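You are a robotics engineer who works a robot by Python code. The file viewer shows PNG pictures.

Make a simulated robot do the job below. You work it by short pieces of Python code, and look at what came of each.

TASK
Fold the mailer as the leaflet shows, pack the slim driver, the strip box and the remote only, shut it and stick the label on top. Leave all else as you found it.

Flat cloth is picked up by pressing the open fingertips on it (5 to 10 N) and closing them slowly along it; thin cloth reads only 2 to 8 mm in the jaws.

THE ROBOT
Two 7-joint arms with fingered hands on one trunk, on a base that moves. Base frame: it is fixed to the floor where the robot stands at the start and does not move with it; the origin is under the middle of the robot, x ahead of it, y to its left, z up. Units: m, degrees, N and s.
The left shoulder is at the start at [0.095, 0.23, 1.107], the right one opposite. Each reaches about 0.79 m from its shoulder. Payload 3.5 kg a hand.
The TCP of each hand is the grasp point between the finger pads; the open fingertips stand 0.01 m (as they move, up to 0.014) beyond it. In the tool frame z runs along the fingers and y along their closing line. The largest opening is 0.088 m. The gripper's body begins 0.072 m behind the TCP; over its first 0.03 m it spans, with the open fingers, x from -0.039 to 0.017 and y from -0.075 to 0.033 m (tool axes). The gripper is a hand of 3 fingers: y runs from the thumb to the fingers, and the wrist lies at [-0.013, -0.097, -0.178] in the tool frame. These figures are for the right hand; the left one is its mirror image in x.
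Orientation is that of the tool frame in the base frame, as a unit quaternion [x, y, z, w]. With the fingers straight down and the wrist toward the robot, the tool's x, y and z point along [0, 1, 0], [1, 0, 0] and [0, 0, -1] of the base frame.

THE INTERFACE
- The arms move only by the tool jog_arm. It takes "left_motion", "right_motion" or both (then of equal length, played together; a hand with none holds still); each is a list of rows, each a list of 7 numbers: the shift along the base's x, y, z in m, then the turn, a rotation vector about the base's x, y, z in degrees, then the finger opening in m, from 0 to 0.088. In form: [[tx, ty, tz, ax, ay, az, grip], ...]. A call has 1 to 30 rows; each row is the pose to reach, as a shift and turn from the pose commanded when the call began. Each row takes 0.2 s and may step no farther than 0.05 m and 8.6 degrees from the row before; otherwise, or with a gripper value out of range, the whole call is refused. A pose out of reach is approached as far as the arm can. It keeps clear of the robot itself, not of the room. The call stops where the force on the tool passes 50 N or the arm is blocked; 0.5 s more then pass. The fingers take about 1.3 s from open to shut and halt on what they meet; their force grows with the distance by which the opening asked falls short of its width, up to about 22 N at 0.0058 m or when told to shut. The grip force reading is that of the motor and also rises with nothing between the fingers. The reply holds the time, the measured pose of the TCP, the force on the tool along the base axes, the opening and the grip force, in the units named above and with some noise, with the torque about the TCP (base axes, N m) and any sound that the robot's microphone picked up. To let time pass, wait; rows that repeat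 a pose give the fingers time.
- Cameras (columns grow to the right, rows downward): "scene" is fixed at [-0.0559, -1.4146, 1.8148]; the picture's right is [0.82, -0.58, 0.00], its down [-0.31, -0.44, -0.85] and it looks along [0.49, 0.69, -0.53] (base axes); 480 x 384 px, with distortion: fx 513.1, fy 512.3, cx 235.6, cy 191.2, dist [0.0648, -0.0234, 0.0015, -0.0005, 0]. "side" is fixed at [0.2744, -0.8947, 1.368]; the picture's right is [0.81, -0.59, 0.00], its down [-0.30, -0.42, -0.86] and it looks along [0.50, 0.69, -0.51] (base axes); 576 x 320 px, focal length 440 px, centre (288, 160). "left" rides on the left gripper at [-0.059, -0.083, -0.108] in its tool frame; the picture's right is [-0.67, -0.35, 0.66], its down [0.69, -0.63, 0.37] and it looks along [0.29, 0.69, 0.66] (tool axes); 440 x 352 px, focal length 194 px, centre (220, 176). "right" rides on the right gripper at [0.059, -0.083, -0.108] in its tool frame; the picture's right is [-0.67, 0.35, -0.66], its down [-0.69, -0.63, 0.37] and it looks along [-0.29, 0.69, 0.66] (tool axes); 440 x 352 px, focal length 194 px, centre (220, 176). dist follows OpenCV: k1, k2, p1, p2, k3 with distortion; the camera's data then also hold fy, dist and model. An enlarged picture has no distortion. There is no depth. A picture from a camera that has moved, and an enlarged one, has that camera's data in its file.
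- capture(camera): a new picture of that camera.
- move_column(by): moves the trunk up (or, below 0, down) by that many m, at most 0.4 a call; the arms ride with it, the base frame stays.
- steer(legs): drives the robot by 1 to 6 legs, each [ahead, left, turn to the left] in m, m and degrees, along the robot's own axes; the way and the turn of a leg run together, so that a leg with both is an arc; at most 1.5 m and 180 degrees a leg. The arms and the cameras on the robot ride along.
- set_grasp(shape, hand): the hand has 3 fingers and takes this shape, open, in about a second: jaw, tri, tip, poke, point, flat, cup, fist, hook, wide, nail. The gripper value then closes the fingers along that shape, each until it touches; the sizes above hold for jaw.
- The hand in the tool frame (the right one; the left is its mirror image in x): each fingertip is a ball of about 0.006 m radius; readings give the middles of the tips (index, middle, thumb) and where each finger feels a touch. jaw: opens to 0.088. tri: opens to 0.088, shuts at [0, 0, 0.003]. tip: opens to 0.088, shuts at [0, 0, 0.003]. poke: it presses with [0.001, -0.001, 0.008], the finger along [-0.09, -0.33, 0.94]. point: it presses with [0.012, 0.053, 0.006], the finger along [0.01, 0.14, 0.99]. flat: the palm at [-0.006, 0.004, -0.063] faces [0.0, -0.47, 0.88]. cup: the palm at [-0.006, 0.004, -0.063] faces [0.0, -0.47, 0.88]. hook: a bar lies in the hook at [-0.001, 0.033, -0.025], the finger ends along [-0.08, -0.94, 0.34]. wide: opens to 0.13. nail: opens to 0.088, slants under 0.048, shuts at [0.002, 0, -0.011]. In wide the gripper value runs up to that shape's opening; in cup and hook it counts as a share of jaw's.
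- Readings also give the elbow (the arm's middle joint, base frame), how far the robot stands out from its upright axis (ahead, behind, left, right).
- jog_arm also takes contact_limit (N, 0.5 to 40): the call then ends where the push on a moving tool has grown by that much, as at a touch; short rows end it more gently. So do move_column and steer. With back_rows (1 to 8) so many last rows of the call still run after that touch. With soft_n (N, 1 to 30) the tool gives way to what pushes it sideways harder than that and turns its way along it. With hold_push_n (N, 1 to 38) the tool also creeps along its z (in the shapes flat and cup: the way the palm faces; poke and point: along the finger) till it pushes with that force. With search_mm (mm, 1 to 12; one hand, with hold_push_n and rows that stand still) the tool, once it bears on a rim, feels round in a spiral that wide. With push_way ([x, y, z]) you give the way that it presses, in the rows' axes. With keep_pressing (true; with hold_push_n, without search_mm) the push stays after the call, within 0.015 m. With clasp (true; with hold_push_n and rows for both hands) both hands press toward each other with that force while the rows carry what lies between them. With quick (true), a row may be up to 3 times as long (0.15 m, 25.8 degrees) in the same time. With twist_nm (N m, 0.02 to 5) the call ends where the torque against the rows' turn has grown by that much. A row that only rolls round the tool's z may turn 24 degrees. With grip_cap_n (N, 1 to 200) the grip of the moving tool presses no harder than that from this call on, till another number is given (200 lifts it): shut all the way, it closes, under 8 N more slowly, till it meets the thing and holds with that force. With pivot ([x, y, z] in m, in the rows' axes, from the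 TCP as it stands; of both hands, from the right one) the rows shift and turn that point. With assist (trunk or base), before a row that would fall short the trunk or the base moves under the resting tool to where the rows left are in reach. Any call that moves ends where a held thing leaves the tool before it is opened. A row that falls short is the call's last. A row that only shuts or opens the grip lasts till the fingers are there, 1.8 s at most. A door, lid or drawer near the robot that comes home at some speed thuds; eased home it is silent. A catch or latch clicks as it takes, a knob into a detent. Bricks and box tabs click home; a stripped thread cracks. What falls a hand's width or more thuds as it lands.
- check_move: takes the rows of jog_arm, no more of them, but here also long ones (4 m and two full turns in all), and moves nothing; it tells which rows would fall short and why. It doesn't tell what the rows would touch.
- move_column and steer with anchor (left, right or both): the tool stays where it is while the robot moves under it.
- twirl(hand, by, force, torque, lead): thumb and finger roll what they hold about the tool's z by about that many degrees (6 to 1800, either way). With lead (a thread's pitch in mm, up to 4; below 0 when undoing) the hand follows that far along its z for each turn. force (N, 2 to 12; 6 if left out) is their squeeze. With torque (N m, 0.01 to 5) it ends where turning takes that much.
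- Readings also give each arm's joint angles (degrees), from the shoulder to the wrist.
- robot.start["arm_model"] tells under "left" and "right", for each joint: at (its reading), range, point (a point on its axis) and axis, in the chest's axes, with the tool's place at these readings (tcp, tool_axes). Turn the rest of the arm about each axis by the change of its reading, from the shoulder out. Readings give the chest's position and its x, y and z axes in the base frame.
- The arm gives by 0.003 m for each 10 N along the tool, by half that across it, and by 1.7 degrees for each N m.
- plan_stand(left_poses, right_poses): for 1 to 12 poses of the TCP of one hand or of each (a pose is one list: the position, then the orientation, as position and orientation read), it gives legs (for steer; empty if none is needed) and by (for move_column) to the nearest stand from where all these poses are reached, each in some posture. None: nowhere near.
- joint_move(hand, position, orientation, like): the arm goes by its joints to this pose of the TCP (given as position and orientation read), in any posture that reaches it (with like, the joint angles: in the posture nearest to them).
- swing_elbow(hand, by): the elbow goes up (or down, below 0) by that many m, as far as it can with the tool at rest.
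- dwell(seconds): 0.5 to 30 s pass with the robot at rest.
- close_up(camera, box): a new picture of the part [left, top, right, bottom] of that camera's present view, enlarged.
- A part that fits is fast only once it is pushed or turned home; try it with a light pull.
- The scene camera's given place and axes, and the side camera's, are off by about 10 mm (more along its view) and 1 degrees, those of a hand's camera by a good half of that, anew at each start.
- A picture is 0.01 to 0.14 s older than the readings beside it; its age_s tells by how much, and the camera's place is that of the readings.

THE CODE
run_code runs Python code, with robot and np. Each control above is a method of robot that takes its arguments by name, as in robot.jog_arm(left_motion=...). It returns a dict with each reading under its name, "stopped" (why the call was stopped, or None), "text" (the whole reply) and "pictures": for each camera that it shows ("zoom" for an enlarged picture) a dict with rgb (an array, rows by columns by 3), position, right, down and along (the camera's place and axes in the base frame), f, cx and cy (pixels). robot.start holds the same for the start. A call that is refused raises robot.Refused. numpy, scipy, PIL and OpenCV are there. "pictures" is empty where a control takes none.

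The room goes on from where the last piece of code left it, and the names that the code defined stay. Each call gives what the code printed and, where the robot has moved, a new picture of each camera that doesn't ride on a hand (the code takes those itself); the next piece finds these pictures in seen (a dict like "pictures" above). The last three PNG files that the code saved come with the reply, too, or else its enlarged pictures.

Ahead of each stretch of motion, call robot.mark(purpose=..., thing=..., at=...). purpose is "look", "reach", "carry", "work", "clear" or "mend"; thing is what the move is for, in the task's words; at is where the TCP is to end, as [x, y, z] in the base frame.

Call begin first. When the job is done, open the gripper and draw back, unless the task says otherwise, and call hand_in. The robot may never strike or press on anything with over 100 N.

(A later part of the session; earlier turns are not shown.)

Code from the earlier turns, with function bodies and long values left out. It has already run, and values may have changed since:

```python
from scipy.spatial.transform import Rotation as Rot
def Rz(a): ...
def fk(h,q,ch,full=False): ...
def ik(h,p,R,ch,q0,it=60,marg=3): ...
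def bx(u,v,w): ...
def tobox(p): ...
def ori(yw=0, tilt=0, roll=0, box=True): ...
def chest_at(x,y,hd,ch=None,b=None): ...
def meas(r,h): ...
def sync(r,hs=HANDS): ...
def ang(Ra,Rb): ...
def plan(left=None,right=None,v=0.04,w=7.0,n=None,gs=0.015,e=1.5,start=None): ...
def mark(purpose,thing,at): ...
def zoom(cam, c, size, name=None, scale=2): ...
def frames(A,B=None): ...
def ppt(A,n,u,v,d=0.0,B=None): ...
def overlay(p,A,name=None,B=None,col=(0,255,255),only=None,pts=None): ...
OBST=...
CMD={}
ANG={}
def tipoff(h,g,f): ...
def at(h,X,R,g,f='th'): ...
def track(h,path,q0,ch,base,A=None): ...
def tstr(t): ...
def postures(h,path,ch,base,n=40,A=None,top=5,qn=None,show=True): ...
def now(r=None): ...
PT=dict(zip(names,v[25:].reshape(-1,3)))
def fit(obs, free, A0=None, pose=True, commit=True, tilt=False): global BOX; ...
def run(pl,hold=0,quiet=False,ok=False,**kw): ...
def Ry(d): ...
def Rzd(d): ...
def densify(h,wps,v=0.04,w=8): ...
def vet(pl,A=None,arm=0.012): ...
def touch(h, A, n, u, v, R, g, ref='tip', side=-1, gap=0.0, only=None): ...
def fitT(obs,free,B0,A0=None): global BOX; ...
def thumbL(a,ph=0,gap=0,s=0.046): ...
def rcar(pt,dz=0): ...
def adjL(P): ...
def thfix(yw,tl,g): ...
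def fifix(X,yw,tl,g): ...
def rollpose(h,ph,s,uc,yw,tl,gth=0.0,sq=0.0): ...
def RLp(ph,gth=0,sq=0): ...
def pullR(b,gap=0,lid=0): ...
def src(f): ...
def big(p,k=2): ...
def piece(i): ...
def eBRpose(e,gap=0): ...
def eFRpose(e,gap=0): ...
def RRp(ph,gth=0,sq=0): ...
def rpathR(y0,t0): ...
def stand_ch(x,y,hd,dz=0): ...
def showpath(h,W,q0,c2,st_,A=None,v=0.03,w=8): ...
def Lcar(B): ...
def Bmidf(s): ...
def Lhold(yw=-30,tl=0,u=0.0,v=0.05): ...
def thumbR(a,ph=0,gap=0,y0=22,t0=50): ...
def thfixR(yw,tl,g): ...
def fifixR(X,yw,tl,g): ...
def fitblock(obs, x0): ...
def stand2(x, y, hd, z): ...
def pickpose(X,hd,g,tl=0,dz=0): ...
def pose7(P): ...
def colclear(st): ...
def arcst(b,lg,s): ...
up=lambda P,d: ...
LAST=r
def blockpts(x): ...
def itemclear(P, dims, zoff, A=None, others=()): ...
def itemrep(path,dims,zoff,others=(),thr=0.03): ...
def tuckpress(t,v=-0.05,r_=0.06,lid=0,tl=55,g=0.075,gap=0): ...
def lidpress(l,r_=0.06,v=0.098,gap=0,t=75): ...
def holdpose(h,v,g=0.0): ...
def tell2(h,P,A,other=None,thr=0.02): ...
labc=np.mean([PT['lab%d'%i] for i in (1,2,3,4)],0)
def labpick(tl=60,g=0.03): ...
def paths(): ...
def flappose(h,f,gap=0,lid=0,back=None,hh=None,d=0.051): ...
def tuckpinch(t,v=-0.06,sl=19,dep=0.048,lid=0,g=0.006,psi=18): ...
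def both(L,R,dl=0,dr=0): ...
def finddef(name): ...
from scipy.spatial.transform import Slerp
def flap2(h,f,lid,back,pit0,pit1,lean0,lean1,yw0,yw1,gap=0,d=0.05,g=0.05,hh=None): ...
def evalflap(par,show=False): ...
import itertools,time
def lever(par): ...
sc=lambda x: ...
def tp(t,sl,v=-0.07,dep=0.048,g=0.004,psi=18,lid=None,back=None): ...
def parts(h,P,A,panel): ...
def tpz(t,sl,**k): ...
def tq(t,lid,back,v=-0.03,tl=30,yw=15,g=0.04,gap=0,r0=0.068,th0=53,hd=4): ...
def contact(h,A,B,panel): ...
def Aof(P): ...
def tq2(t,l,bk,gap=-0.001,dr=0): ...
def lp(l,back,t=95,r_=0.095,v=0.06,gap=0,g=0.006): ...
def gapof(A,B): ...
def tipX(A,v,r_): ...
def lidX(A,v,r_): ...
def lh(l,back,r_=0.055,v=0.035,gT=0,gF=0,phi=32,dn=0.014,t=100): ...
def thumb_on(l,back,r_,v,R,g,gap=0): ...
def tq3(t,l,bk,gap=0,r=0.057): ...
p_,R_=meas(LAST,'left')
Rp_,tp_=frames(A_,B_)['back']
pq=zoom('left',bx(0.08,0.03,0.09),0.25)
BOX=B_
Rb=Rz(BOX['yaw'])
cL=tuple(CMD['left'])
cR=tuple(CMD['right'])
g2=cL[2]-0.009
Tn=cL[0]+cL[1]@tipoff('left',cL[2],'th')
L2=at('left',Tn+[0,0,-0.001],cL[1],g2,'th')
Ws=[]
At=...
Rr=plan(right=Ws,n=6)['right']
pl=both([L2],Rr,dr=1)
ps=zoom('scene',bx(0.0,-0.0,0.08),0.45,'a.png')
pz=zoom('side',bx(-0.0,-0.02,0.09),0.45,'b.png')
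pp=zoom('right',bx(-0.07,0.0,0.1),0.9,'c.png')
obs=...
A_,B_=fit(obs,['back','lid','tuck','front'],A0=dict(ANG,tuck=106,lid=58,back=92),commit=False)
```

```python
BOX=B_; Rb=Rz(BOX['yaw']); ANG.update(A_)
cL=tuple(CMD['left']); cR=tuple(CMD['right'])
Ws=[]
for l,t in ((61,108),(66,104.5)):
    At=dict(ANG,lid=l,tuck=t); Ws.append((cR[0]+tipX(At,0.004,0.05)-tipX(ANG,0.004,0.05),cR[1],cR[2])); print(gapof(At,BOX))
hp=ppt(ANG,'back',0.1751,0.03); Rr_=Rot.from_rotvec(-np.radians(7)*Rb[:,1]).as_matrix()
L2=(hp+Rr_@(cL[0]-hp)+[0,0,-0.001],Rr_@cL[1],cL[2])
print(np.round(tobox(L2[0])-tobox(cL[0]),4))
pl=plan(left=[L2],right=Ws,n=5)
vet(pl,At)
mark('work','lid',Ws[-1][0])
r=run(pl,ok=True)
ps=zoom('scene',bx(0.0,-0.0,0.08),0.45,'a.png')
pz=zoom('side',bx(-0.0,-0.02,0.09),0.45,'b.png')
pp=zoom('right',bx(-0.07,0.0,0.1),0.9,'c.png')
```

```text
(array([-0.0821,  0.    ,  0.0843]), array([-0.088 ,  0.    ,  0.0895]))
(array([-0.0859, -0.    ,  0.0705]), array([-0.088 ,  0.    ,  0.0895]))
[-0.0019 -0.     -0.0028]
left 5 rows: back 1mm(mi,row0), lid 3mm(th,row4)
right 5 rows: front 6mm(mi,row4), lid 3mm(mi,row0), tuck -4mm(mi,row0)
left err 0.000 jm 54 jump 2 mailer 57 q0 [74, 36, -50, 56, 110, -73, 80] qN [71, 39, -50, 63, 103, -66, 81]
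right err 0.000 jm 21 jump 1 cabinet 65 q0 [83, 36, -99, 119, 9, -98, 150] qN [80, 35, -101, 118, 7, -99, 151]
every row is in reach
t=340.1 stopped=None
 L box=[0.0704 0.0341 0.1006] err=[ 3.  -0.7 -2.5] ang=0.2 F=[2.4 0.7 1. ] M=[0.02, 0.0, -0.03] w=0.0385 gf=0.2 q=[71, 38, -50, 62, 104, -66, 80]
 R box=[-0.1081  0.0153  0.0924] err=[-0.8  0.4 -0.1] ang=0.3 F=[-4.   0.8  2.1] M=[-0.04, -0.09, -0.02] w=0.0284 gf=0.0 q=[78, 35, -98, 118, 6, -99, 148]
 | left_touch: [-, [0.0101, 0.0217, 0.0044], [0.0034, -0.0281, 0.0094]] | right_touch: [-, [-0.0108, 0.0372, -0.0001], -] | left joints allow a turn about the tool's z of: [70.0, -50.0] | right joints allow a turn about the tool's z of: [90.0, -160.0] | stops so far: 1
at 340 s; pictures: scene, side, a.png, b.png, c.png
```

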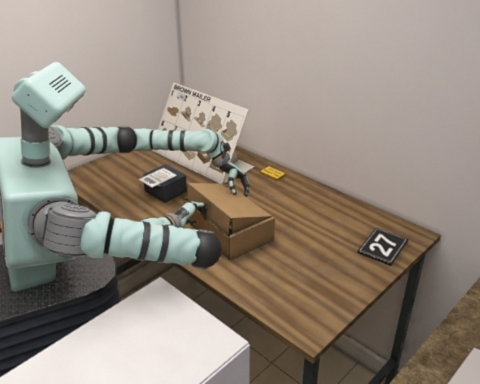

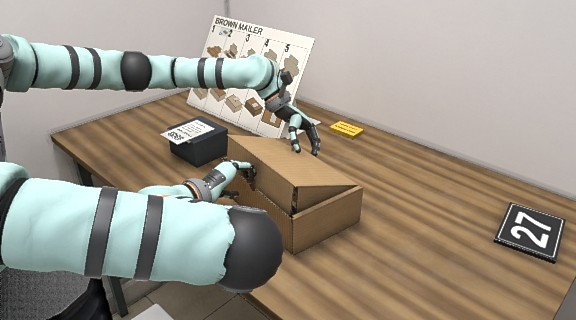

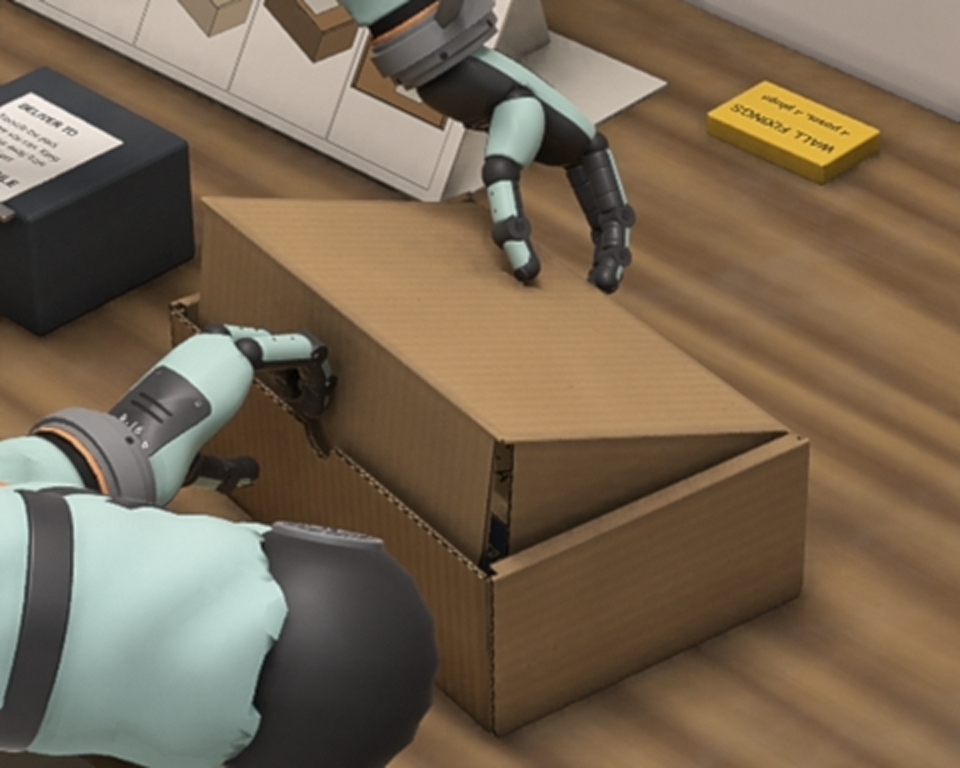

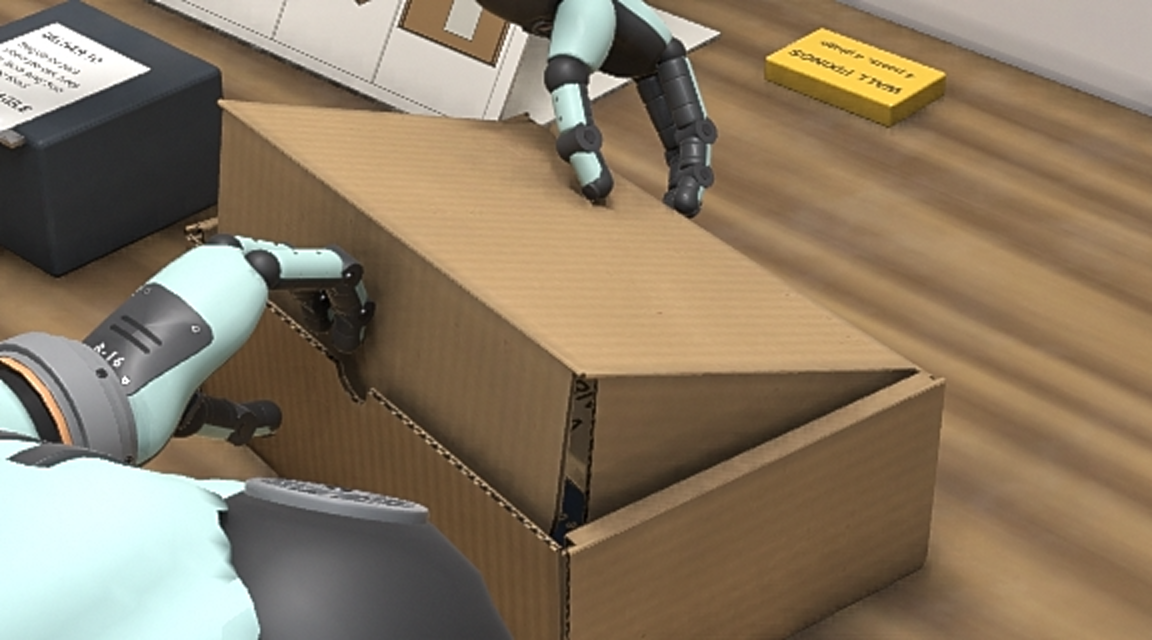

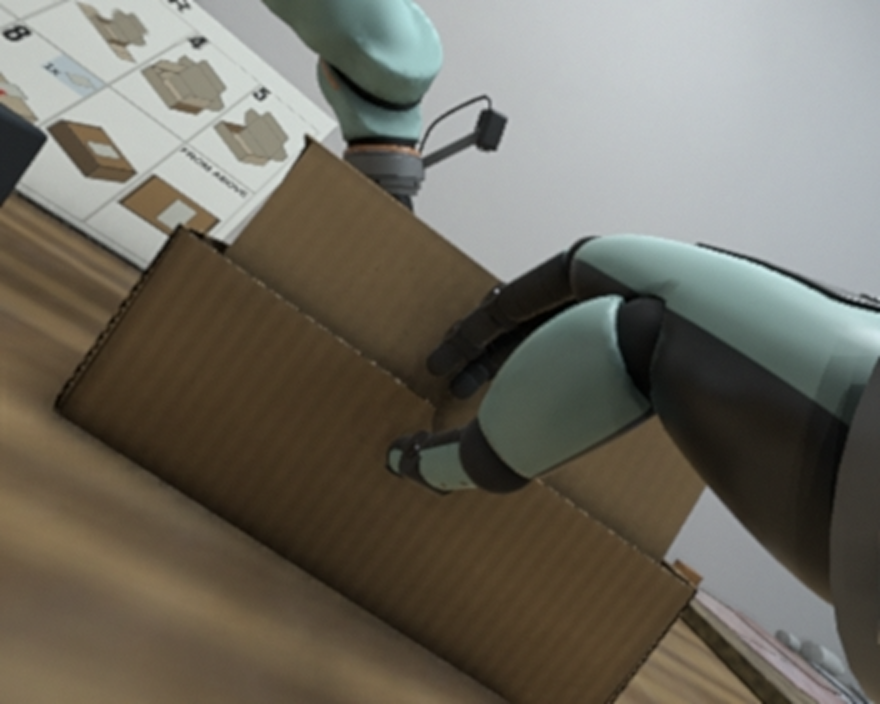

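```python
ANG.update(lid=66,tuck=103,back=92.5)
def rp(l,back,gap=0,r_=0.148,v=-0.02,tl=18,g=0.008):
    A=dict(ANG,lid=l,back=back,tuck=103-(l-66)*0.45); return touch('right',A,'lid',0.1751+r_,v,ori(6,tl)@Ry(10),g,'th',gap=gap),A
cR=tuple(CMD['right']); P1,_=rp(65,92.5,gap=0.006); s_=Slerp([0,1],Rot.from_matrix([cR[1],P1[1]]))
WR=[(cR[0]+Rb@[-0.012,0,0.001],cR[1],0.03),(cR[0]+Rb@[-0.02,-0.008,0.04],s_(0.3).as_matrix(),0.022),(cR[0]+Rb@[-0.008,-0.02,0.075],s_(0.7).as_matrix(),0.012),(P1[0]+Rb@[-0.012,0,0.008],P1[1],0.008),P1]
pl=plan(right=WR,v=0.018,w=5)
vet(pl,ANG)
for P in pl['right']: print(parts('right',P,ANG,'tuck'),parts('right',P,ANG,'lid'),parts('right',P,ANG,'front'))
mark('reach','lid',P1[0])
r=run(pl,ok=True)
pz=zoom('side',bx(-0.0,-0.02,0.09),0.45); overlay(pz,ANG,'b.png',only=['lid','tuck','front','oR'])
ps=zoom('scene',bx(0.0,-0.0,0.08),0.45,'a.png')
```

```text
right 11 rows: front 10mm(mi,row0), lid 7mm(th,row8), tuck 7mm(th,row8)
right err 0.000 jm 14 jump 9 cabinet 51 column 80 q0 [77, 36, -99, 120, 6, -99, 148] qN [99, 47, -91, 109, 48, -62, 115]
every row is in reach
{'ix': 13, 'mi': 10} {} {'ix': 13, 'mi': 10}
{'mi': 18} {} {'mi': 20}
{} {} {}
{} {} {}
{} {} {}
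{} {} {}
{'ix': 19, 'mi': 16} {'ix': 19, 'mi': 16} {}
{'ix': 15, 'mi': 13, 'th': 15} {'ix': 15, 'mi': 13, 'th': 15} {}
{'th': 7} {'th': 7} {}
{'th': 15} {'th': 12} {}
{'th': 15} {'th': 9} {}
t=342.8 stopped=stopped in row 11 (left hand): the held thing left the tool; the commanded pose is now the measured one
 L box=[0.0696 0.0317 0.1018] err=[ 2.3 -3.1 -1.3] ang=0.5 F=[ 0.5 -0.1 -0.1] M=[-0.02, 0.0, 0.03] w=0.0533 gf=0.1 q=[71, 38, -50, 62, 103, -66, 80]
 R box=[-0.0614 -0.0197  0.1707] err=[-22.7  -0.5   5.8] ang=1.4 F=[ 1.2 -0.1  0.2] M=[0.02, 0.01, 0.0] w=0.0075 gf=14.7 q=[97, 48, -88, 116, 47, -68, 119]
 | right joints allow a turn about the tool's z of: [50.0, -220.0] | stops so far: 1 | stopped in row 11 (left hand): the held thing left the tool; the commanded pose is now the measured one
at 343 s; pictures: scene, side, b.png, a.png
```

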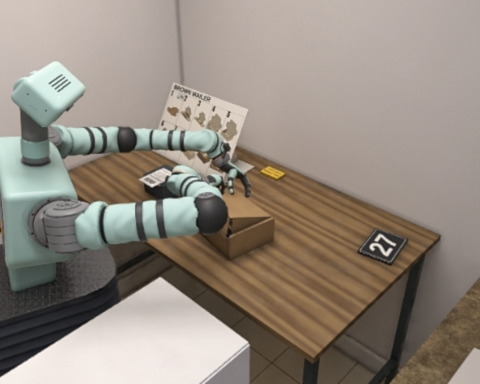

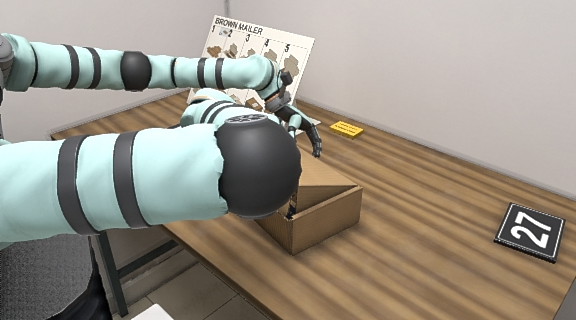

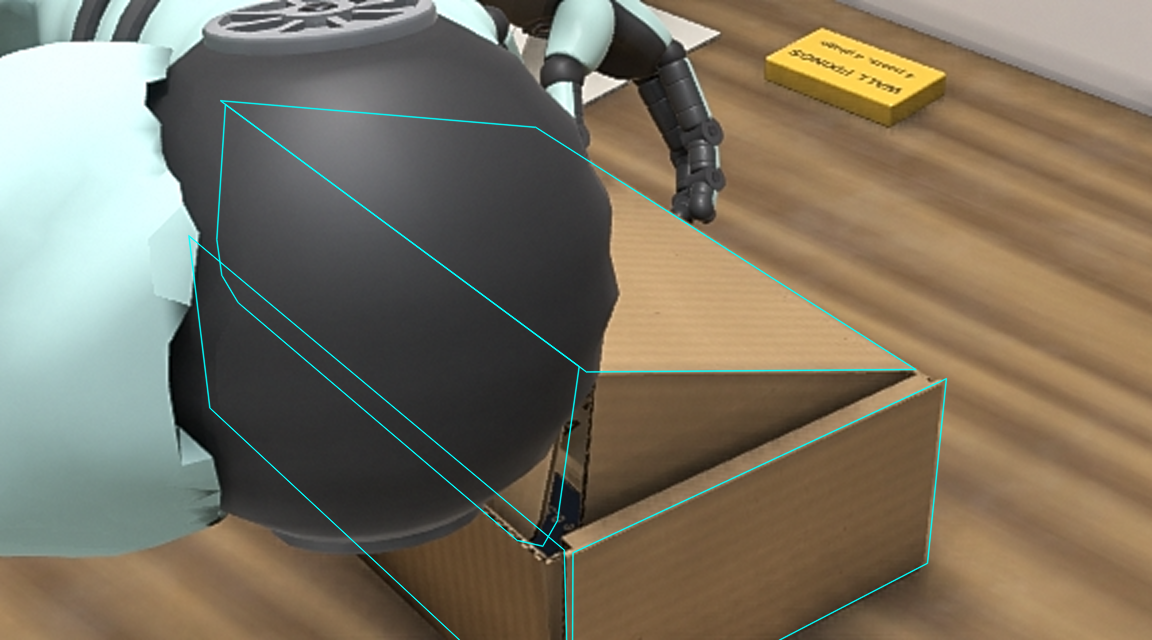

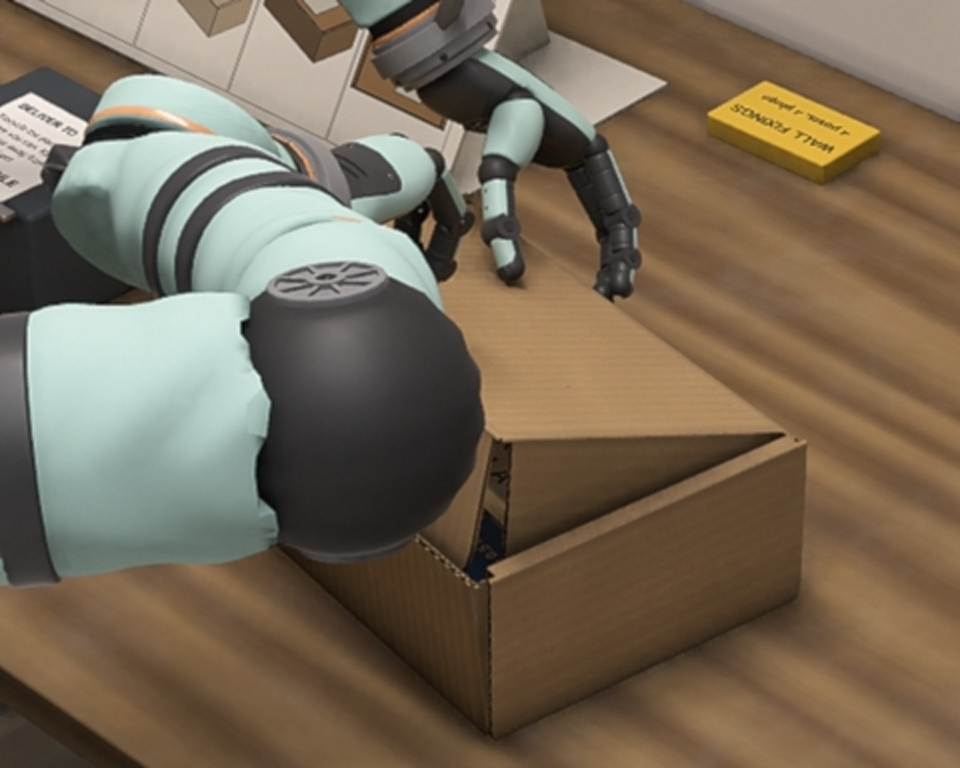

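```python
print(CMD['left'][0]-LAST['left_position'],CMD['right'][0]-LAST['right_position'],CMD['left'][2],CMD['right'][2])
print({k:np.round(PT[k],4).tolist() for k in PT if k.startswith('lab') or k.startswith('pr')}); print(OBST['printer'])
p1=zoom('side',labc,0.24,'a.png'); p2=zoom('scene',labc,0.24,'b.png')
p3=zoom('side',(PT['lf2']+PT['lf4'])/2+[0,0,0.05],0.42,'c.png')
```

```text
[-0.0023  0.0031  0.0013] [0. 0. 0.] 0.05352238527309392 0.008
{'lab1': [0.5822, 0.0991, 0.8571], 'lab2': [0.5973, 0.0273, 0.8558], 'lab3': [0.7094, 0.049, 0.8554], 'lab4': [0.6934, 0.1225, 0.8568]}
(array([0.672, 0.083, 0.816]), 11, array([0.058, 0.058, 0.039]))
at 343 s; pictures: a.png, b.png, c.png
```

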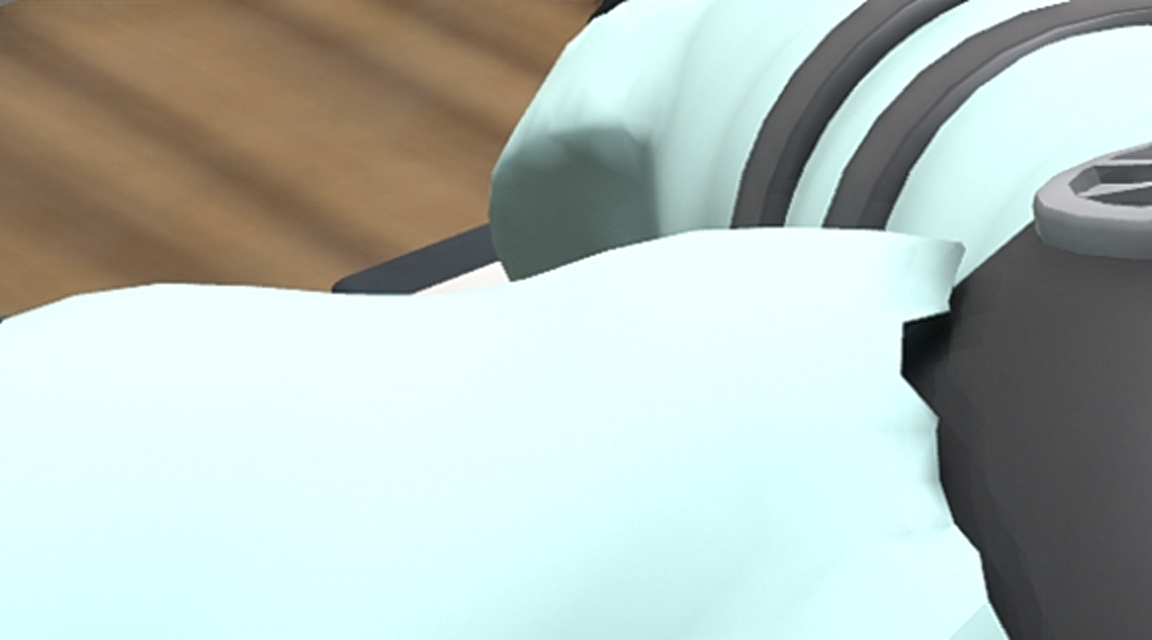

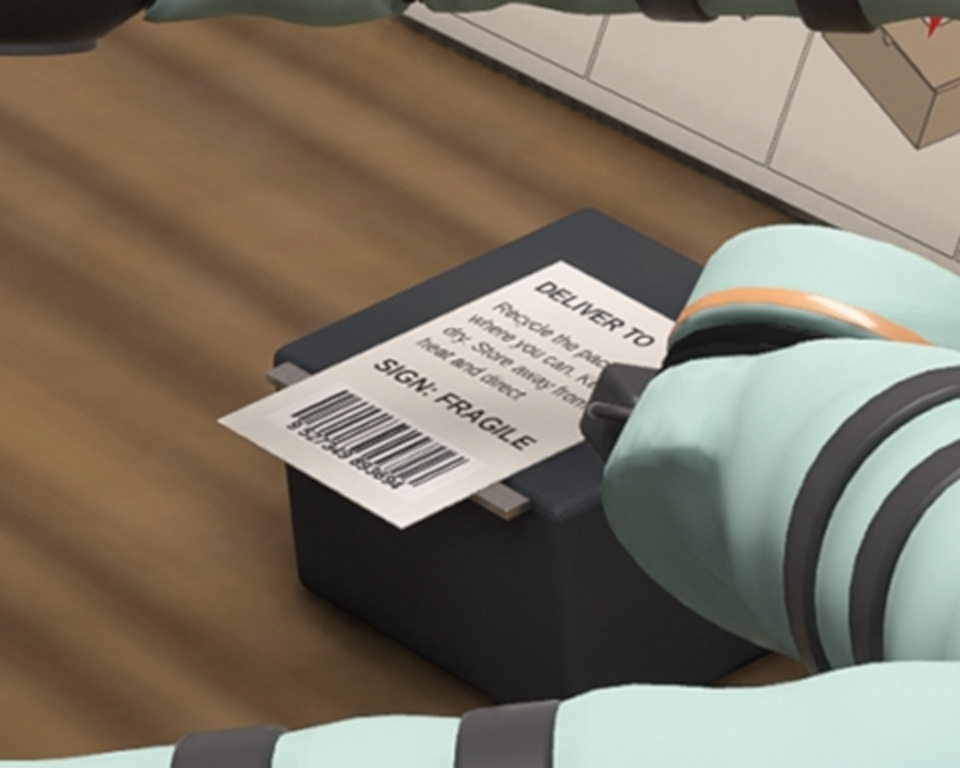

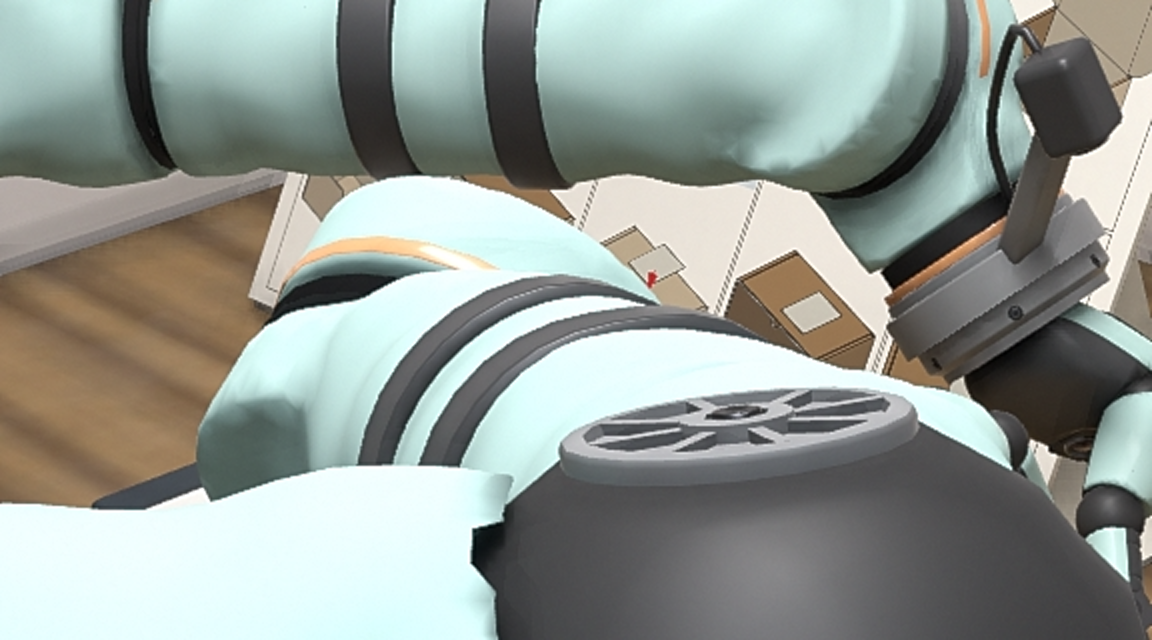

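```python
sync(LAST,['left']); ch,b=now(); print(ch[0] if isinstance(ch,(tuple,list)) else ch,b)
def labpose(X,hd,tl,psi,g): return (np.array(X),ori(hd,tl,box=False)@Ry(psi),g)
eL=Rzd(11.5)@[1,0,0]; Xp=labc+eL*(-0.0575+0.009)
A90=dict(ANG,lid=88,tuck=92,back=91)
cL=tuple(CMD['left'])
for tl in (55,65,75):
  for psi in (0,-15,-30):
    PK=labpose(Xp,11.5,tl,psi,0.03); s_=Slerp([0,1],Rot.from_matrix([cL[1],PK[1]]))
    W=[cL,(bx(0.07,0.08,0.16),s_(0.1).as_matrix(),0.05),(np.array([0.68,0.0,0.97]),s_(0.5).as_matrix(),0.04),(Xp-eL*0.04+[0,0,0.04],s_(0.95).as_matrix(),0.03),(Xp-eL*0.035,PK[1],0.03),PK]
    t=track('left',densify('left',W,0.03,8),LAST['left_joint angles'],ch,b,None)
    PP=labpose(bx(-0.0485,0,0.091+0.02),np.degrees(BOX['yaw']),tl,psi,0)
    W2=[PK,(Xp-eL*0.02+[0,0,0.06],PK[1],0),(bx(-0.07,0.1,0.17),PP[1],0),PP]
    t2=track('left',densify('left',W2,0.03,8),t['Q'][-1],ch,b,None)
    print(tl,psi,tstr(t)); print('       ',tstr(t2)); tell2('left',PK,None); tell2('left',PP,A90)
```

```text
[ 0.1614 -0.1966  1.1257] [ 0.136  -0.1954 -9.3   ]
55 0 err 0.066 jm 3 jump 48 table 50 wallL 71 chest 15 column -43 q0 [71, 37, -50, 60, 104, -66, 79] qN [-19, -8, 5, 131, -31, -15, 34]
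        err 0.022 jm 3 jump 21 table 50 chest -12 column -93 q0 [-19, -8, 5, 131, -31, -15, 34] qN [12, -20, -24, 100, -73, -43, 70]
   [-0.128  0.32   0.076] {'printer': (11, 'ix'), 'label': (8, 'ix')}
   [-0.049  0.     0.111] {'front': (11, 'th'), 'lid': (4, 'th'), 'tuck': (7, 'th')}
55 -15 err 0.045 jm 3 jump 37 table 42 wallL 28 chest 78 column 69 q0 [71, 37, -50, 60, 104, -66, 79] qN [-22, 16, 2, 129, -46, -15, 78]
        err 0.016 jm 3 jump 23 table 42 chest -11 column -94 q0 [-22, 16, 2, 129, -46, -15, 78] qN [8, -20, -18, 106, -52, -23, 49]
   [-0.128  0.32   0.076] {'printer': (10, 'mi'), 'label': (6, 'mi')}
   [-0.049  0.     0.111] {'front': (11, 'th'), 'lid': (4, 'th'), 'tuck': (7, 'th')}
55 -30 err 0.013 jm 3 jump 26 table 26 wallL 8 q0 [71, 37, -50, 60, 104, -66, 79] qN [-22, 41, -5, 124, -88, -23, 150]
        err 0.000 jm 4 jump 15 table 18 wallL 54 column 58 q0 [-22, 41, -5, 124, -88, -23, 150] qN [27, 22, -43, 108, -41, -49, 105]
   [-0.128  0.32   0.076] {'printer': (8, 'mi'), 'label': (5, 'mi')}
   [-0.049  0.     0.111] {'front': (9, 'th'), 'lid': (3, 'th'), 'tuck': (5, 'th')}
65 0 err 0.052 jm 3 jump 40 table 19 wallL 63 chest -10 column -73 q0 [71, 37, -50, 60, 104, -66, 79] qN [-18, -18, 12, 125, -38, 10, 25]
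        err 0.000 jm 3 jump 13 table 19 chest -11 column -93 q0 [-18, -18, 12, 125, -38, 10, 25] qN [11, -19, -24, 95, -100, -39, 94]
   [-0.128  0.32   0.076] {'table': (19, 'wrist'), 'printer': (14, 'ix'), 'label': (10, 'ix')}
   [-0.049  0.     0.111] {'front': (4, 'th'), 'lid': (1, 'th'), 'tuck': (1, 'th')}
65 -15 err 0.034 jm 3 jump 36 table 12 wallL 46 chest 7 column -57 q0 [71, 37, -50, 60, 104, -66, 79] qN [-17, -12, 18, 123, -72, 22, 69]
        err 0.000 jm 5 jump 16 table 12 chest 17 column -47 q0 [-17, -12, 18, 123, -72, 22, 69] qN [16, 0, -31, 101, -76, -39, 96]
   [-0.128  0.32   0.076] {'table': (12, 'wrist'), 'printer': (13, 'mi'), 'label': (9, 'mi')}
   [-0.049  0.     0.111] {'front': (4, 'th'), 'lid': (0, 'th'), 'tuck': (1, 'th')}
65 -30 err 0.005 jm 3 jump 40 table -4 wallL 15 q0 [71, 37, -50, 60, 104, -66, 79] qN [-19, 45, -12, 118, -102, -40, 169]
        err 0.000 jm 3 jump 14 table -4 wallL 64 column 25 q0 [-19, 45, -12, 118, -102, -40, 169] qN [21, 15, -37, 103, -71, -36, 113]
   [-0.128  0.32   0.076] {'table': (-4, 'wrist'), 'printer': (12, 'mi'), 'label': (8, 'mi')}
   [-0.049  0.     0.111] {'front': (3, 'th'), 'lid': (0, 'th'), 'tuck': (0, 'th')}
75 0 err 0.040 jm 3 jump 54 table -10 wallL 67 chest -10 column -75 q0 [71, 37, -50, 60, 104, -66, 79] qN [-16, -18, 14, 117, -26, 28, 4]
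        err 0.000 jm 3 jump 30 table -10 chest -11 column -94 q0 [-16, -18, 14, 117, -26, 28, 4] qN [12, -19, -21, 88, 33, 42, -81]
   [-0.128  0.32   0.076] {'table': (-10, 'wrist'), 'printer': (15, 'th'), 'label': (12, 'ix')}
   [-0.049  0.     0.111] {'table': (6, 'wrist'), 'front': (-2, 'th'), 'lid': (-5, 'th'), 'tuck': (-5, 'th')}
75 -15 err 0.026 jm 3 jump 43 table -18 wallL 45 chest -6 column -74 q0 [71, 37, -50, 60, 104, -66, 79] qN [-13, -17, 25, 116, -59, 39, 44]
        err 0.000 jm 3 jump 41 table -18 chest -10 column -95 q0 [-13, -17, 25, 116, -59, 39, 44] qN [8, -20, -14, 94, 5, 23, -36]
   [-0.128  0.32   0.076] {'table': (-18, 'wrist'), 'printer': (15, 'th'), 'label': (11, 'mi')}
   [-0.049  0.     0.111] {'table': (3, 'wrist'), 'front': (-3, 'th'), 'lid': (-5, 'th'), 'tuck': (-5, 'th')}
75 -30 err 0.033 jm 3 jump 28 table -25 wallL 17 q0 [71, 37, -50, 60, 104, -66, 79] qN [-10, 63, -33, 114, -82, -73, 169]
        err 0.034 jm 3 jump 15 table -25 wallL 31 column 60 q0 [-16, 52, -20, 113, -97, -58, 169] qN [29, 23, -49, 97, -81, -52, 136]
   [-0.128  0.32   0.076] {'table': (-35, 'wrist'), 'printer': (15, 'mi'), 'label': (11, 'mi')}
   [-0.049  0.     0.111] {'table': (-2, 'wrist'), 'front': (-5, 'th'), 'lid': (-7, 'th'), 'tuck': (-7, 'th')}
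at 343 s; pictures: none, as the robot has not moved
```

```python
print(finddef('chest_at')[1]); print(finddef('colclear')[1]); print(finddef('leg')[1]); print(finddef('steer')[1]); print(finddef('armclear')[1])
cL=tuple(CMD['left'])
def lpaths(tl,psi,hd=0):
    PK=labpose(Xp,11.5+hd,tl,psi,0.03); PP=labpose(bx(-0.0485,0,0.091+0.02),np.degrees(BOX['yaw'])+hd,tl,psi,0)
    return [(Xp-eL*0.04+[0,0,0.03],PK[1],0.03),PK,(Xp-eL*0.02+[0,0,0.06],PK[1],0),(bx(-0.07,0.1,0.17),PP[1],0),PP,(PP[0]+Rb@[-0.05,0.02,0.02],PP[1],0.03)]
RP=[(bx(0.04,0,0.1),ori(35,20),0.01),(bx(-0.05,0,0.1),ori(35,20),0.01)]
t0=time.time(); res=[]
for st_ in [(0.0,-0.17,-9),(0.0,-0.17,5),(-0.04,-0.17,0),(0.03,-0.19,10),(0.0,-0.12,0),(-0.03,-0.2,12)]:
    c2=chest_at(*st_,ch,b); print(st_,np.round(colclear(st_),3))
    for tl,psi in ((55,0),(60,-12)):
        W=lpaths(tl,psi); o=postures('left',densify('left',W,0.05,12),c2,np.array(st_),n=14,top=1,show=False)
        if o: print('   L',tl,psi,'%.0f'%o[0]['score'],tstr(o[0]),fk('left',o[0]['Q'][0],c2,True)[2][3].round(2))
    t=track('right',densify('right',[(RP[1][0]+[0,0,0.05],RP[1][1],0.01)]+RP,0.05,12),LAST['right_joint angles'],c2,np.array(st_)); print('   R',tstr(t))
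```

```text
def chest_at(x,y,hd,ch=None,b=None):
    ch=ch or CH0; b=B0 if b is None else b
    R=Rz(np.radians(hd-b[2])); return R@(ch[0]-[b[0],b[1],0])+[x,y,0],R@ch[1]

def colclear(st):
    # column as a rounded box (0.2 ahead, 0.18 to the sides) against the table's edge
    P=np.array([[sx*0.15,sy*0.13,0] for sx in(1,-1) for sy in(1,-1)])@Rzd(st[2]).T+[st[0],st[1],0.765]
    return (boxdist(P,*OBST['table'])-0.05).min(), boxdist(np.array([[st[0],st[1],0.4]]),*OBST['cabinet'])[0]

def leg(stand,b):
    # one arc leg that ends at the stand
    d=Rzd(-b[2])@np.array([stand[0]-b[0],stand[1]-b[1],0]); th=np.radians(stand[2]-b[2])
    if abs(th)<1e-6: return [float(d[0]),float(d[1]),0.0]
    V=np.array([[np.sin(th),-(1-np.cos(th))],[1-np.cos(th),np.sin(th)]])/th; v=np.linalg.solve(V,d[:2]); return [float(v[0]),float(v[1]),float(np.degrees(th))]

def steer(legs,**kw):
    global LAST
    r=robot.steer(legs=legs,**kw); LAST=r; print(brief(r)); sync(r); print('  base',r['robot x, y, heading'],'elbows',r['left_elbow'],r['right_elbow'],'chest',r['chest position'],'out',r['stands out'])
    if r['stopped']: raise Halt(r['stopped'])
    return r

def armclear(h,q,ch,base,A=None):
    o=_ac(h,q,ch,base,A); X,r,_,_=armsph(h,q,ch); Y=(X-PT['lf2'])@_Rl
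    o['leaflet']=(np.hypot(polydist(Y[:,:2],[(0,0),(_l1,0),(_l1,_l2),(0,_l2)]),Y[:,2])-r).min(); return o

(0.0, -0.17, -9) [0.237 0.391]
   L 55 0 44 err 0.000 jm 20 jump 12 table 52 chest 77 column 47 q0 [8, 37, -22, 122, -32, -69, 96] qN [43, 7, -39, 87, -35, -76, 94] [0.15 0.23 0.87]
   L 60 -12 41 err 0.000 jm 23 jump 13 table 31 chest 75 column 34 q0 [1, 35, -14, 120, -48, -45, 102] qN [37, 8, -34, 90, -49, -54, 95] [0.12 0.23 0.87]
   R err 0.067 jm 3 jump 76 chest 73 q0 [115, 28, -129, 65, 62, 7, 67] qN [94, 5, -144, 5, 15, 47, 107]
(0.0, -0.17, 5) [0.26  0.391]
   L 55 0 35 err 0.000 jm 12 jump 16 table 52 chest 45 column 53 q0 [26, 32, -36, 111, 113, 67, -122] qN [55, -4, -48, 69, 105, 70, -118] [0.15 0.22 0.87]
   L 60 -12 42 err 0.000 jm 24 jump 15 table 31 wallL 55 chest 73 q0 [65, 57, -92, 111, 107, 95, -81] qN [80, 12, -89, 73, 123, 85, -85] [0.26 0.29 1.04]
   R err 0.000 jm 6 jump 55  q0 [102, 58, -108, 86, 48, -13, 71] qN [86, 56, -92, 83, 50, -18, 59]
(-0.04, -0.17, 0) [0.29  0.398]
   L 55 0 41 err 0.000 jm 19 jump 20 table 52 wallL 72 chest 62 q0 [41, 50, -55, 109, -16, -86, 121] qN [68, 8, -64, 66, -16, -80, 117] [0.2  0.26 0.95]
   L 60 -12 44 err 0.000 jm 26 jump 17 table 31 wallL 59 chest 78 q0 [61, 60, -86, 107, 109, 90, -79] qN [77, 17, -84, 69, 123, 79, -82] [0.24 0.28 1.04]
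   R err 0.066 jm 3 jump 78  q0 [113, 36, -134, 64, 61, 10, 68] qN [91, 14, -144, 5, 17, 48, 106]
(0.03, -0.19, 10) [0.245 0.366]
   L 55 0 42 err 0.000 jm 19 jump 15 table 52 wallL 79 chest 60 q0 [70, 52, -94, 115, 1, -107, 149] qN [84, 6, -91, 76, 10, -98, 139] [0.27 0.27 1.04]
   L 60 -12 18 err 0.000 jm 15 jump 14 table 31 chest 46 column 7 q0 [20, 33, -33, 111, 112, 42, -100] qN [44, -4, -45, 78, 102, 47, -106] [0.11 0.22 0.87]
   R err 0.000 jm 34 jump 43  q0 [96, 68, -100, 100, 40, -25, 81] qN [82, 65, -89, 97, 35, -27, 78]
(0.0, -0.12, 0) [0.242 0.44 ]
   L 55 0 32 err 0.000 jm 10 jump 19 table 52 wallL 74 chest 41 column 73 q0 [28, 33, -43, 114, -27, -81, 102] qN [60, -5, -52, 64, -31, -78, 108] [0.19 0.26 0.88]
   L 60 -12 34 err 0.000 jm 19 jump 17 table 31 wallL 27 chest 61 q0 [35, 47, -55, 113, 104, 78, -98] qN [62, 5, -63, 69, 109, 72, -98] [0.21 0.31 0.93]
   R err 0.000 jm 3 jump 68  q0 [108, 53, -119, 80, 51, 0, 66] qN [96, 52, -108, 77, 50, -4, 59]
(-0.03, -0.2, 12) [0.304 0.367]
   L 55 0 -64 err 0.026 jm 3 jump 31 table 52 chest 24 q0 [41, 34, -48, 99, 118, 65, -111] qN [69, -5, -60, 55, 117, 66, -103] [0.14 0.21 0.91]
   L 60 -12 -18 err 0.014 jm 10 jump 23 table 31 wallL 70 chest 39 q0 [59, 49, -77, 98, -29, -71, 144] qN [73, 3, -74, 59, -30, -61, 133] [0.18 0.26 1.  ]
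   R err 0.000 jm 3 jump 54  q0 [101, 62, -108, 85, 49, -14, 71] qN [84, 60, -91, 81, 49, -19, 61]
at 343 s; pictures: none, as the robot has not moved
```

```python
def hi(h,W,c2,st_,seeds,A=None):
    best=None
    for q0 in seeds:
        q,ep,er=ik(h,W[0][0],W[0][1],c2,np.array(q0,float),it=80,marg=10)
        if ep>0.001: continue
        t=track(h,densify(h,W,0.04,10),q,c2,np.array(st_),A); t['score']=min(t['jm'],25)-3000*t['err']+600*min(min(t['cl'].values()),0.04)
        if best is None or t['score']>best['score']: best=t
    return best
seeds=[[70,52,-94,115,1,-107,149],[55,50,-70,118,-10,-95,135],[40,50,-55,112,-16,-86,121],[20,45,-35,120,-25,-75,110]]
for st_ in [(0.136,-0.195,-9.3),(0.08,-0.19,0),(0.08,-0.2,10),(0.05,-0.18,0),(0.05,-0.19,6),(0.03,-0.19,10),(0.02,-0.18,4)]:
    c2=chest_at(*st_,ch,b); print(st_,np.round(colclear(st_),3))
    for tl,psi in ((55,0),(60,-12)):
        t=hi('left',lpaths(tl,psi),c2,st_,seeds)
        if t: print('   L',tl,psi,'%.0f'%t['score'],tstr(t),fk('left',t['Q'][0],c2,True)[2][3].round(2))
```

```text
(0.136, -0.195, -9.3) [0.108 0.342]
(0.08, -0.19, 0) [0.176 0.357]
   L 55 0 36 err 0.000 jm 12 jump 11 table 52 wallL 73 chest 73 column 42 q0 [12, 47, -39, 130, -30, -81, 107] qN [44, 7, -55, 97, -29, -88, 99] [0.19 0.26 0.9 ]
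   L 60 -12 33 err 0.000 jm 14 jump 11 table 31 wallL 44 column 55 q0 [9, 54, -38, 127, -45, -66, 123] qN [42, 14, -56, 100, -37, -72, 106] [0.17 0.28 0.93]
(0.08, -0.2, 10) [0.198 0.347]
   L 55 0 42 err 0.000 jm 19 jump 12 table 52 wallL 64 chest 68 q0 [36, 51, -60, 124, -21, -89, 119] qN [58, 5, -69, 89, -17, -92, 112] [0.21 0.27 0.94]
   L 60 -12 40 err 0.000 jm 22 jump 11 table 31 wallL 58 chest 68 column 49 q0 [21, 48, -45, 121, -44, -59, 119] qN [47, 7, -60, 91, -39, -66, 107] [0.15 0.27 0.91]
(0.05, -0.18, 0) [0.204 0.372]
   L 55 0 41 err 0.000 jm 17 jump 12 table 52 wallL 75 chest 71 column 52 q0 [17, 45, -39, 125, -28, -80, 106] qN [48, 6, -54, 89, -28, -85, 101] [0.18 0.26 0.9 ]
   L 60 -12 38 err 0.000 jm 20 jump 11 table 31 wallL 46 column 68 q0 [14, 51, -39, 123, -42, -65, 121] qN [46, 12, -55, 92, -37, -70, 108] [0.17 0.28 0.92]
(0.05, -0.19, 6) [0.217 0.362]
   L 55 0 45 err 0.000 jm 21 jump 13 table 52 wallL 63 chest 72 q0 [35, 51, -58, 121, -19, -90, 120] qN [60, 7, -66, 85, -16, -91, 113] [0.21 0.27 0.94]
   L 60 -12 43 err 0.000 jm 24 jump 12 table 31 wallL 56 chest 72 column 61 q0 [22, 48, -43, 118, -42, -61, 119] qN [49, 8, -57, 87, -39, -65, 109] [0.16 0.27 0.91]
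(0.03, -0.19, 10) [0.245 0.366]
   L 55 0 42 err 0.000 jm 19 jump 15 table 52 wallL 80 chest 60 q0 [70, 52, -94, 115, 1, -107, 149] qN [84, 6, -91, 76, 10, -98, 139] [0.27 0.27 1.04]
   L 60 -12 41 err 0.000 jm 23 jump 14 table 31 wallL 46 chest 73 q0 [54, 55, -79, 112, -27, -83, 144] qN [71, 11, -80, 78, -19, -79, 133] [0.22 0.29 1.  ]
(0.02, -0.18, 4) [0.241 0.378]
   L 55 0 48 err 0.000 jm 25 jump 14 table 52 wallL 62 chest 75 q0 [49, 55, -72, 118, -9, -99, 133] qN [71, 10, -75, 79, -4, -95, 125] [0.25 0.28 0.99]
   L 60 -12 43 err 0.000 jm 28 jump 13 table 31 wallL 40 q0 [36, 56, -60, 115, -33, -76, 133] qN [61, 13, -67, 82, -28, -74, 122] [0.2  0.29 0.96]
at 343 s; pictures: none, as the robot has not moved
```

```python
ST6=(0.04,-0.185,5.0); c6=chest_at(*ST6,ch,b)
def ride(P,s_from,s_to):
    R=Rzd(s_to[2]-s_from[2]); return (R@(P[0]-[s_from[0],s_from[1],0])+[s_to[0],s_to[1],0],R@P[1],P[2])
TL=56
PK=labpose(Xp,11.5,TL,-4,0.03)
LT6=(Xp-eL*0.05+[0,0,0.09],ori(11.5,TL-8,box=False)@Ry(-4),0.03); LT=ride(LT6,ST6,b); print(LT[0],tobox(LT[0]))
cL=tuple(CMD['left']); s_=Slerp([0,1],Rot.from_matrix([cL[1],LT[1]])); print(ang(cL[1],LT[1]))
for mid in ([0.05,0.15,0.2],[0.03,0.2,0.24],[0.0,0.12,0.26]):
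    WL=[(cL[0]+Rb@[0.012,0.012,0.022],cL[1],0.062),(bx(0.075,0.09,0.16),s_(0.15).as_matrix(),0.055),(bx(*mid),s_(0.55).as_matrix(),0.04),LT]
    print(mid); q=showpath('left',[cL]+WL,LAST['left_joint angles'],ch,b)
    q=showpath('left',[LT6,(Xp-eL*0.035+[0,0,0.005],PK[1],0.03),PK],q,c6,ST6)
```

```text
[ 0.6885 -0.0887  0.9463] [-0.039   0.1652  0.1663]
85.55419233072766
[0.05, 0.15, 0.2]
0 [0.082 0.044 0.124] [74, 38, -49, 58, 107, -69, 77] err 0.000 jm 56 jump 2  el [0.54 0.08 1.05]
1 [0.075 0.09  0.16 ] [72, 51, -50, 77, 96, -67, 86] err 0.000 jm 56 jump 9  el [0.53 0.15 1.07]
2 [0.05 0.15 0.2 ] [67, 66, -52, 109, 58, -69, 106] err 0.000 jm 35 jump 8  el [0.49 0.22 1.09]
3 [-0.039  0.165  0.166] [49, 62, -61, 133, 6, -97, 124] err 0.000 jm 11 jump 10  el [0.45 0.23 1.02]
0 [-0.162  0.313  0.081] [43, 55, -71, 116, -20, -91, 135] err 0.000 jm 11 jump 9 wallL 39 el [0.24 0.28 0.97]
1 [-0.128  0.32   0.076] [47, 53, -71, 108, -20, -86, 136] err 0.000 jm 28 jump 4 table 46 wallL 58 el [0.25 0.28 0.98]
[0.03, 0.2, 0.24]
0 [0.082 0.044 0.124] [74, 38, -49, 58, 107, -69, 77] err 0.000 jm 56 jump 2  el [0.54 0.08 1.05]
1 [0.075 0.09  0.16 ] [72, 51, -50, 77, 96, -67, 86] err 0.000 jm 56 jump 9  el [0.53 0.15 1.07]
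2 [0.03 0.2  0.24] [65, 78, -47, 115, 66, -66, 102] err 0.000 jm 29 jump 9  el [0.46 0.26 1.12]
3 [-0.039  0.165  0.166] [48, 62, -59, 133, 6, -97, 122] err 0.000 jm 11 jump 13  el [0.45 0.23 1.01]
0 [-0.162  0.313  0.081] [42, 54, -69, 116, -21, -91, 134] err 0.000 jm 11 jump 9 wallL 39 el [0.23 0.28 0.97]
1 [-0.128  0.32   0.076] [46, 53, -70, 108, -21, -85, 135] err 0.000 jm 28 jump 4 table 46 wallL 58 el [0.25 0.28 0.97]
[0.0, 0.12, 0.26]
0 [0.082 0.044 0.124] [74, 38, -49, 58, 107, -69, 77] err 0.000 jm 56 jump 2  el [0.54 0.08 1.05]
1 [0.075 0.09  0.16 ] [72, 51, -50, 77, 96, -67, 86] err 0.000 jm 56 jump 9  el [0.53 0.15 1.07]
2 [-0.    0.12  0.26] [76, 68, -53, 119, 68, -83, 118] err 0.000 jm 25 jump 10  el [0.5  0.21 1.13]
3 [-0.039  0.165  0.166] [56, 65, -69, 133, 8, -100, 130] err 0.000 jm 11 jump 12  el [0.47 0.23 1.04]
0 [-0.162  0.313  0.081] [49, 56, -78, 116, -16, -97, 141] err 0.000 jm 11 jump 8 wallL 40 el [0.25 0.28 0.99]
1 [-0.128  0.32   0.076] [53, 55, -78, 108, -16, -91, 142] err 0.000 jm 28 jump 4 table 46 el [0.27 0.28 1.  ]
at 343 s; pictures: none, as the robot has not moved
```

```python
ST6=(0.04,-0.198,5.0); c6=chest_at(*ST6,ch,b)
LT6=(Xp-eL*0.035+[0,0,0.09],ori(11.5,TL-8,box=False)@Ry(-4),0.03); LT=ride(LT6,ST6,b); print(LT[0],tobox(LT[0]))
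s_=Slerp([0,1],Rot.from_matrix([cL[1],LT[1]]))
WL=[(cL[0]+Rb@[0.012,0.012,0.022],cL[1],0.062),(bx(0.075,0.09,0.16),s_(0.15).as_matrix(),0.055),(bx(0.04,0.14,0.21),s_(0.55).as_matrix(),0.04),LT]
Lr=plan(left=WL,v=0.03,w=7)['left']
PR=[rp(66,92.5,gap=0.004),rp(72,92),rp(79,91.5),rp(86,91)]
Rr=plan(right=[P for P,A in PR],n=11)['right']
print(len(Lr))
pl=both(Lr,Rr,dr=1)
vet(pl,ANG)
mark('work','lid',Rr[-1][0])
r=run(pl,ok=True)
A1=PR[-1][1]
pz=zoom('side',bx(-0.0,-0.02,0.07),0.45,'b.png')
ps=zoom('scene',bx(0.0,-0.0,0.07),0.45,'a.png')
pq=zoom('left',bx(0.0,0.05,0.08),0.6,'c.png')
```

```text
[ 0.7067 -0.0769  0.9463] [-0.0207  0.1769  0.1663]
14
left 14 rows: 
right 14 rows: lid -9mm(th,row7), tuck -10mm(th,row9)
left err 0.000 jm 14 jump 11 mailer 72 q0 [73, 37, -49, 58, 106, -68, 77] qN [50, 65, -61, 130, 5, -92, 124]
right err 0.000 jm 29 jump 2 mailer 53 q0 [96, 48, -88, 115, 46, -68, 118] qN [90, 44, -90, 109, 39, -64, 118]
every row is in reach
t=346.1 stopped=None
 L box=[-0.0178  0.1778  0.1656] err=[ 2.9  1.  -0.7] ang=0.4 F=[-0.3 -0.2  0.7] M=[-0.02, -0.01, 0.01] w=0.0312 gf=0.1 q=[48, 65, -58, 131, 5, -91, 123]
 R box=[-0.0504 -0.0192  0.1132] err=[1.9 0.3 2.1] ang=0.2 F=[-0.1 -0.6  1.9] M=[0.01, 0.03, -0.03] w=0.0083 gf=0.0 q=[90, 44, -90, 110, 40, -65, 118]
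 | right_touch: [-, -, [-0.0039, -0.0136, 0.0093]] | left joints allow a turn about the tool's z of: [120.0, -110.0] | right joints allow a turn about the tool's z of: [60.0, -240.0] | stops so far: 1
at 346 s; pictures: scene, side, b.png, a.png, c.png
```

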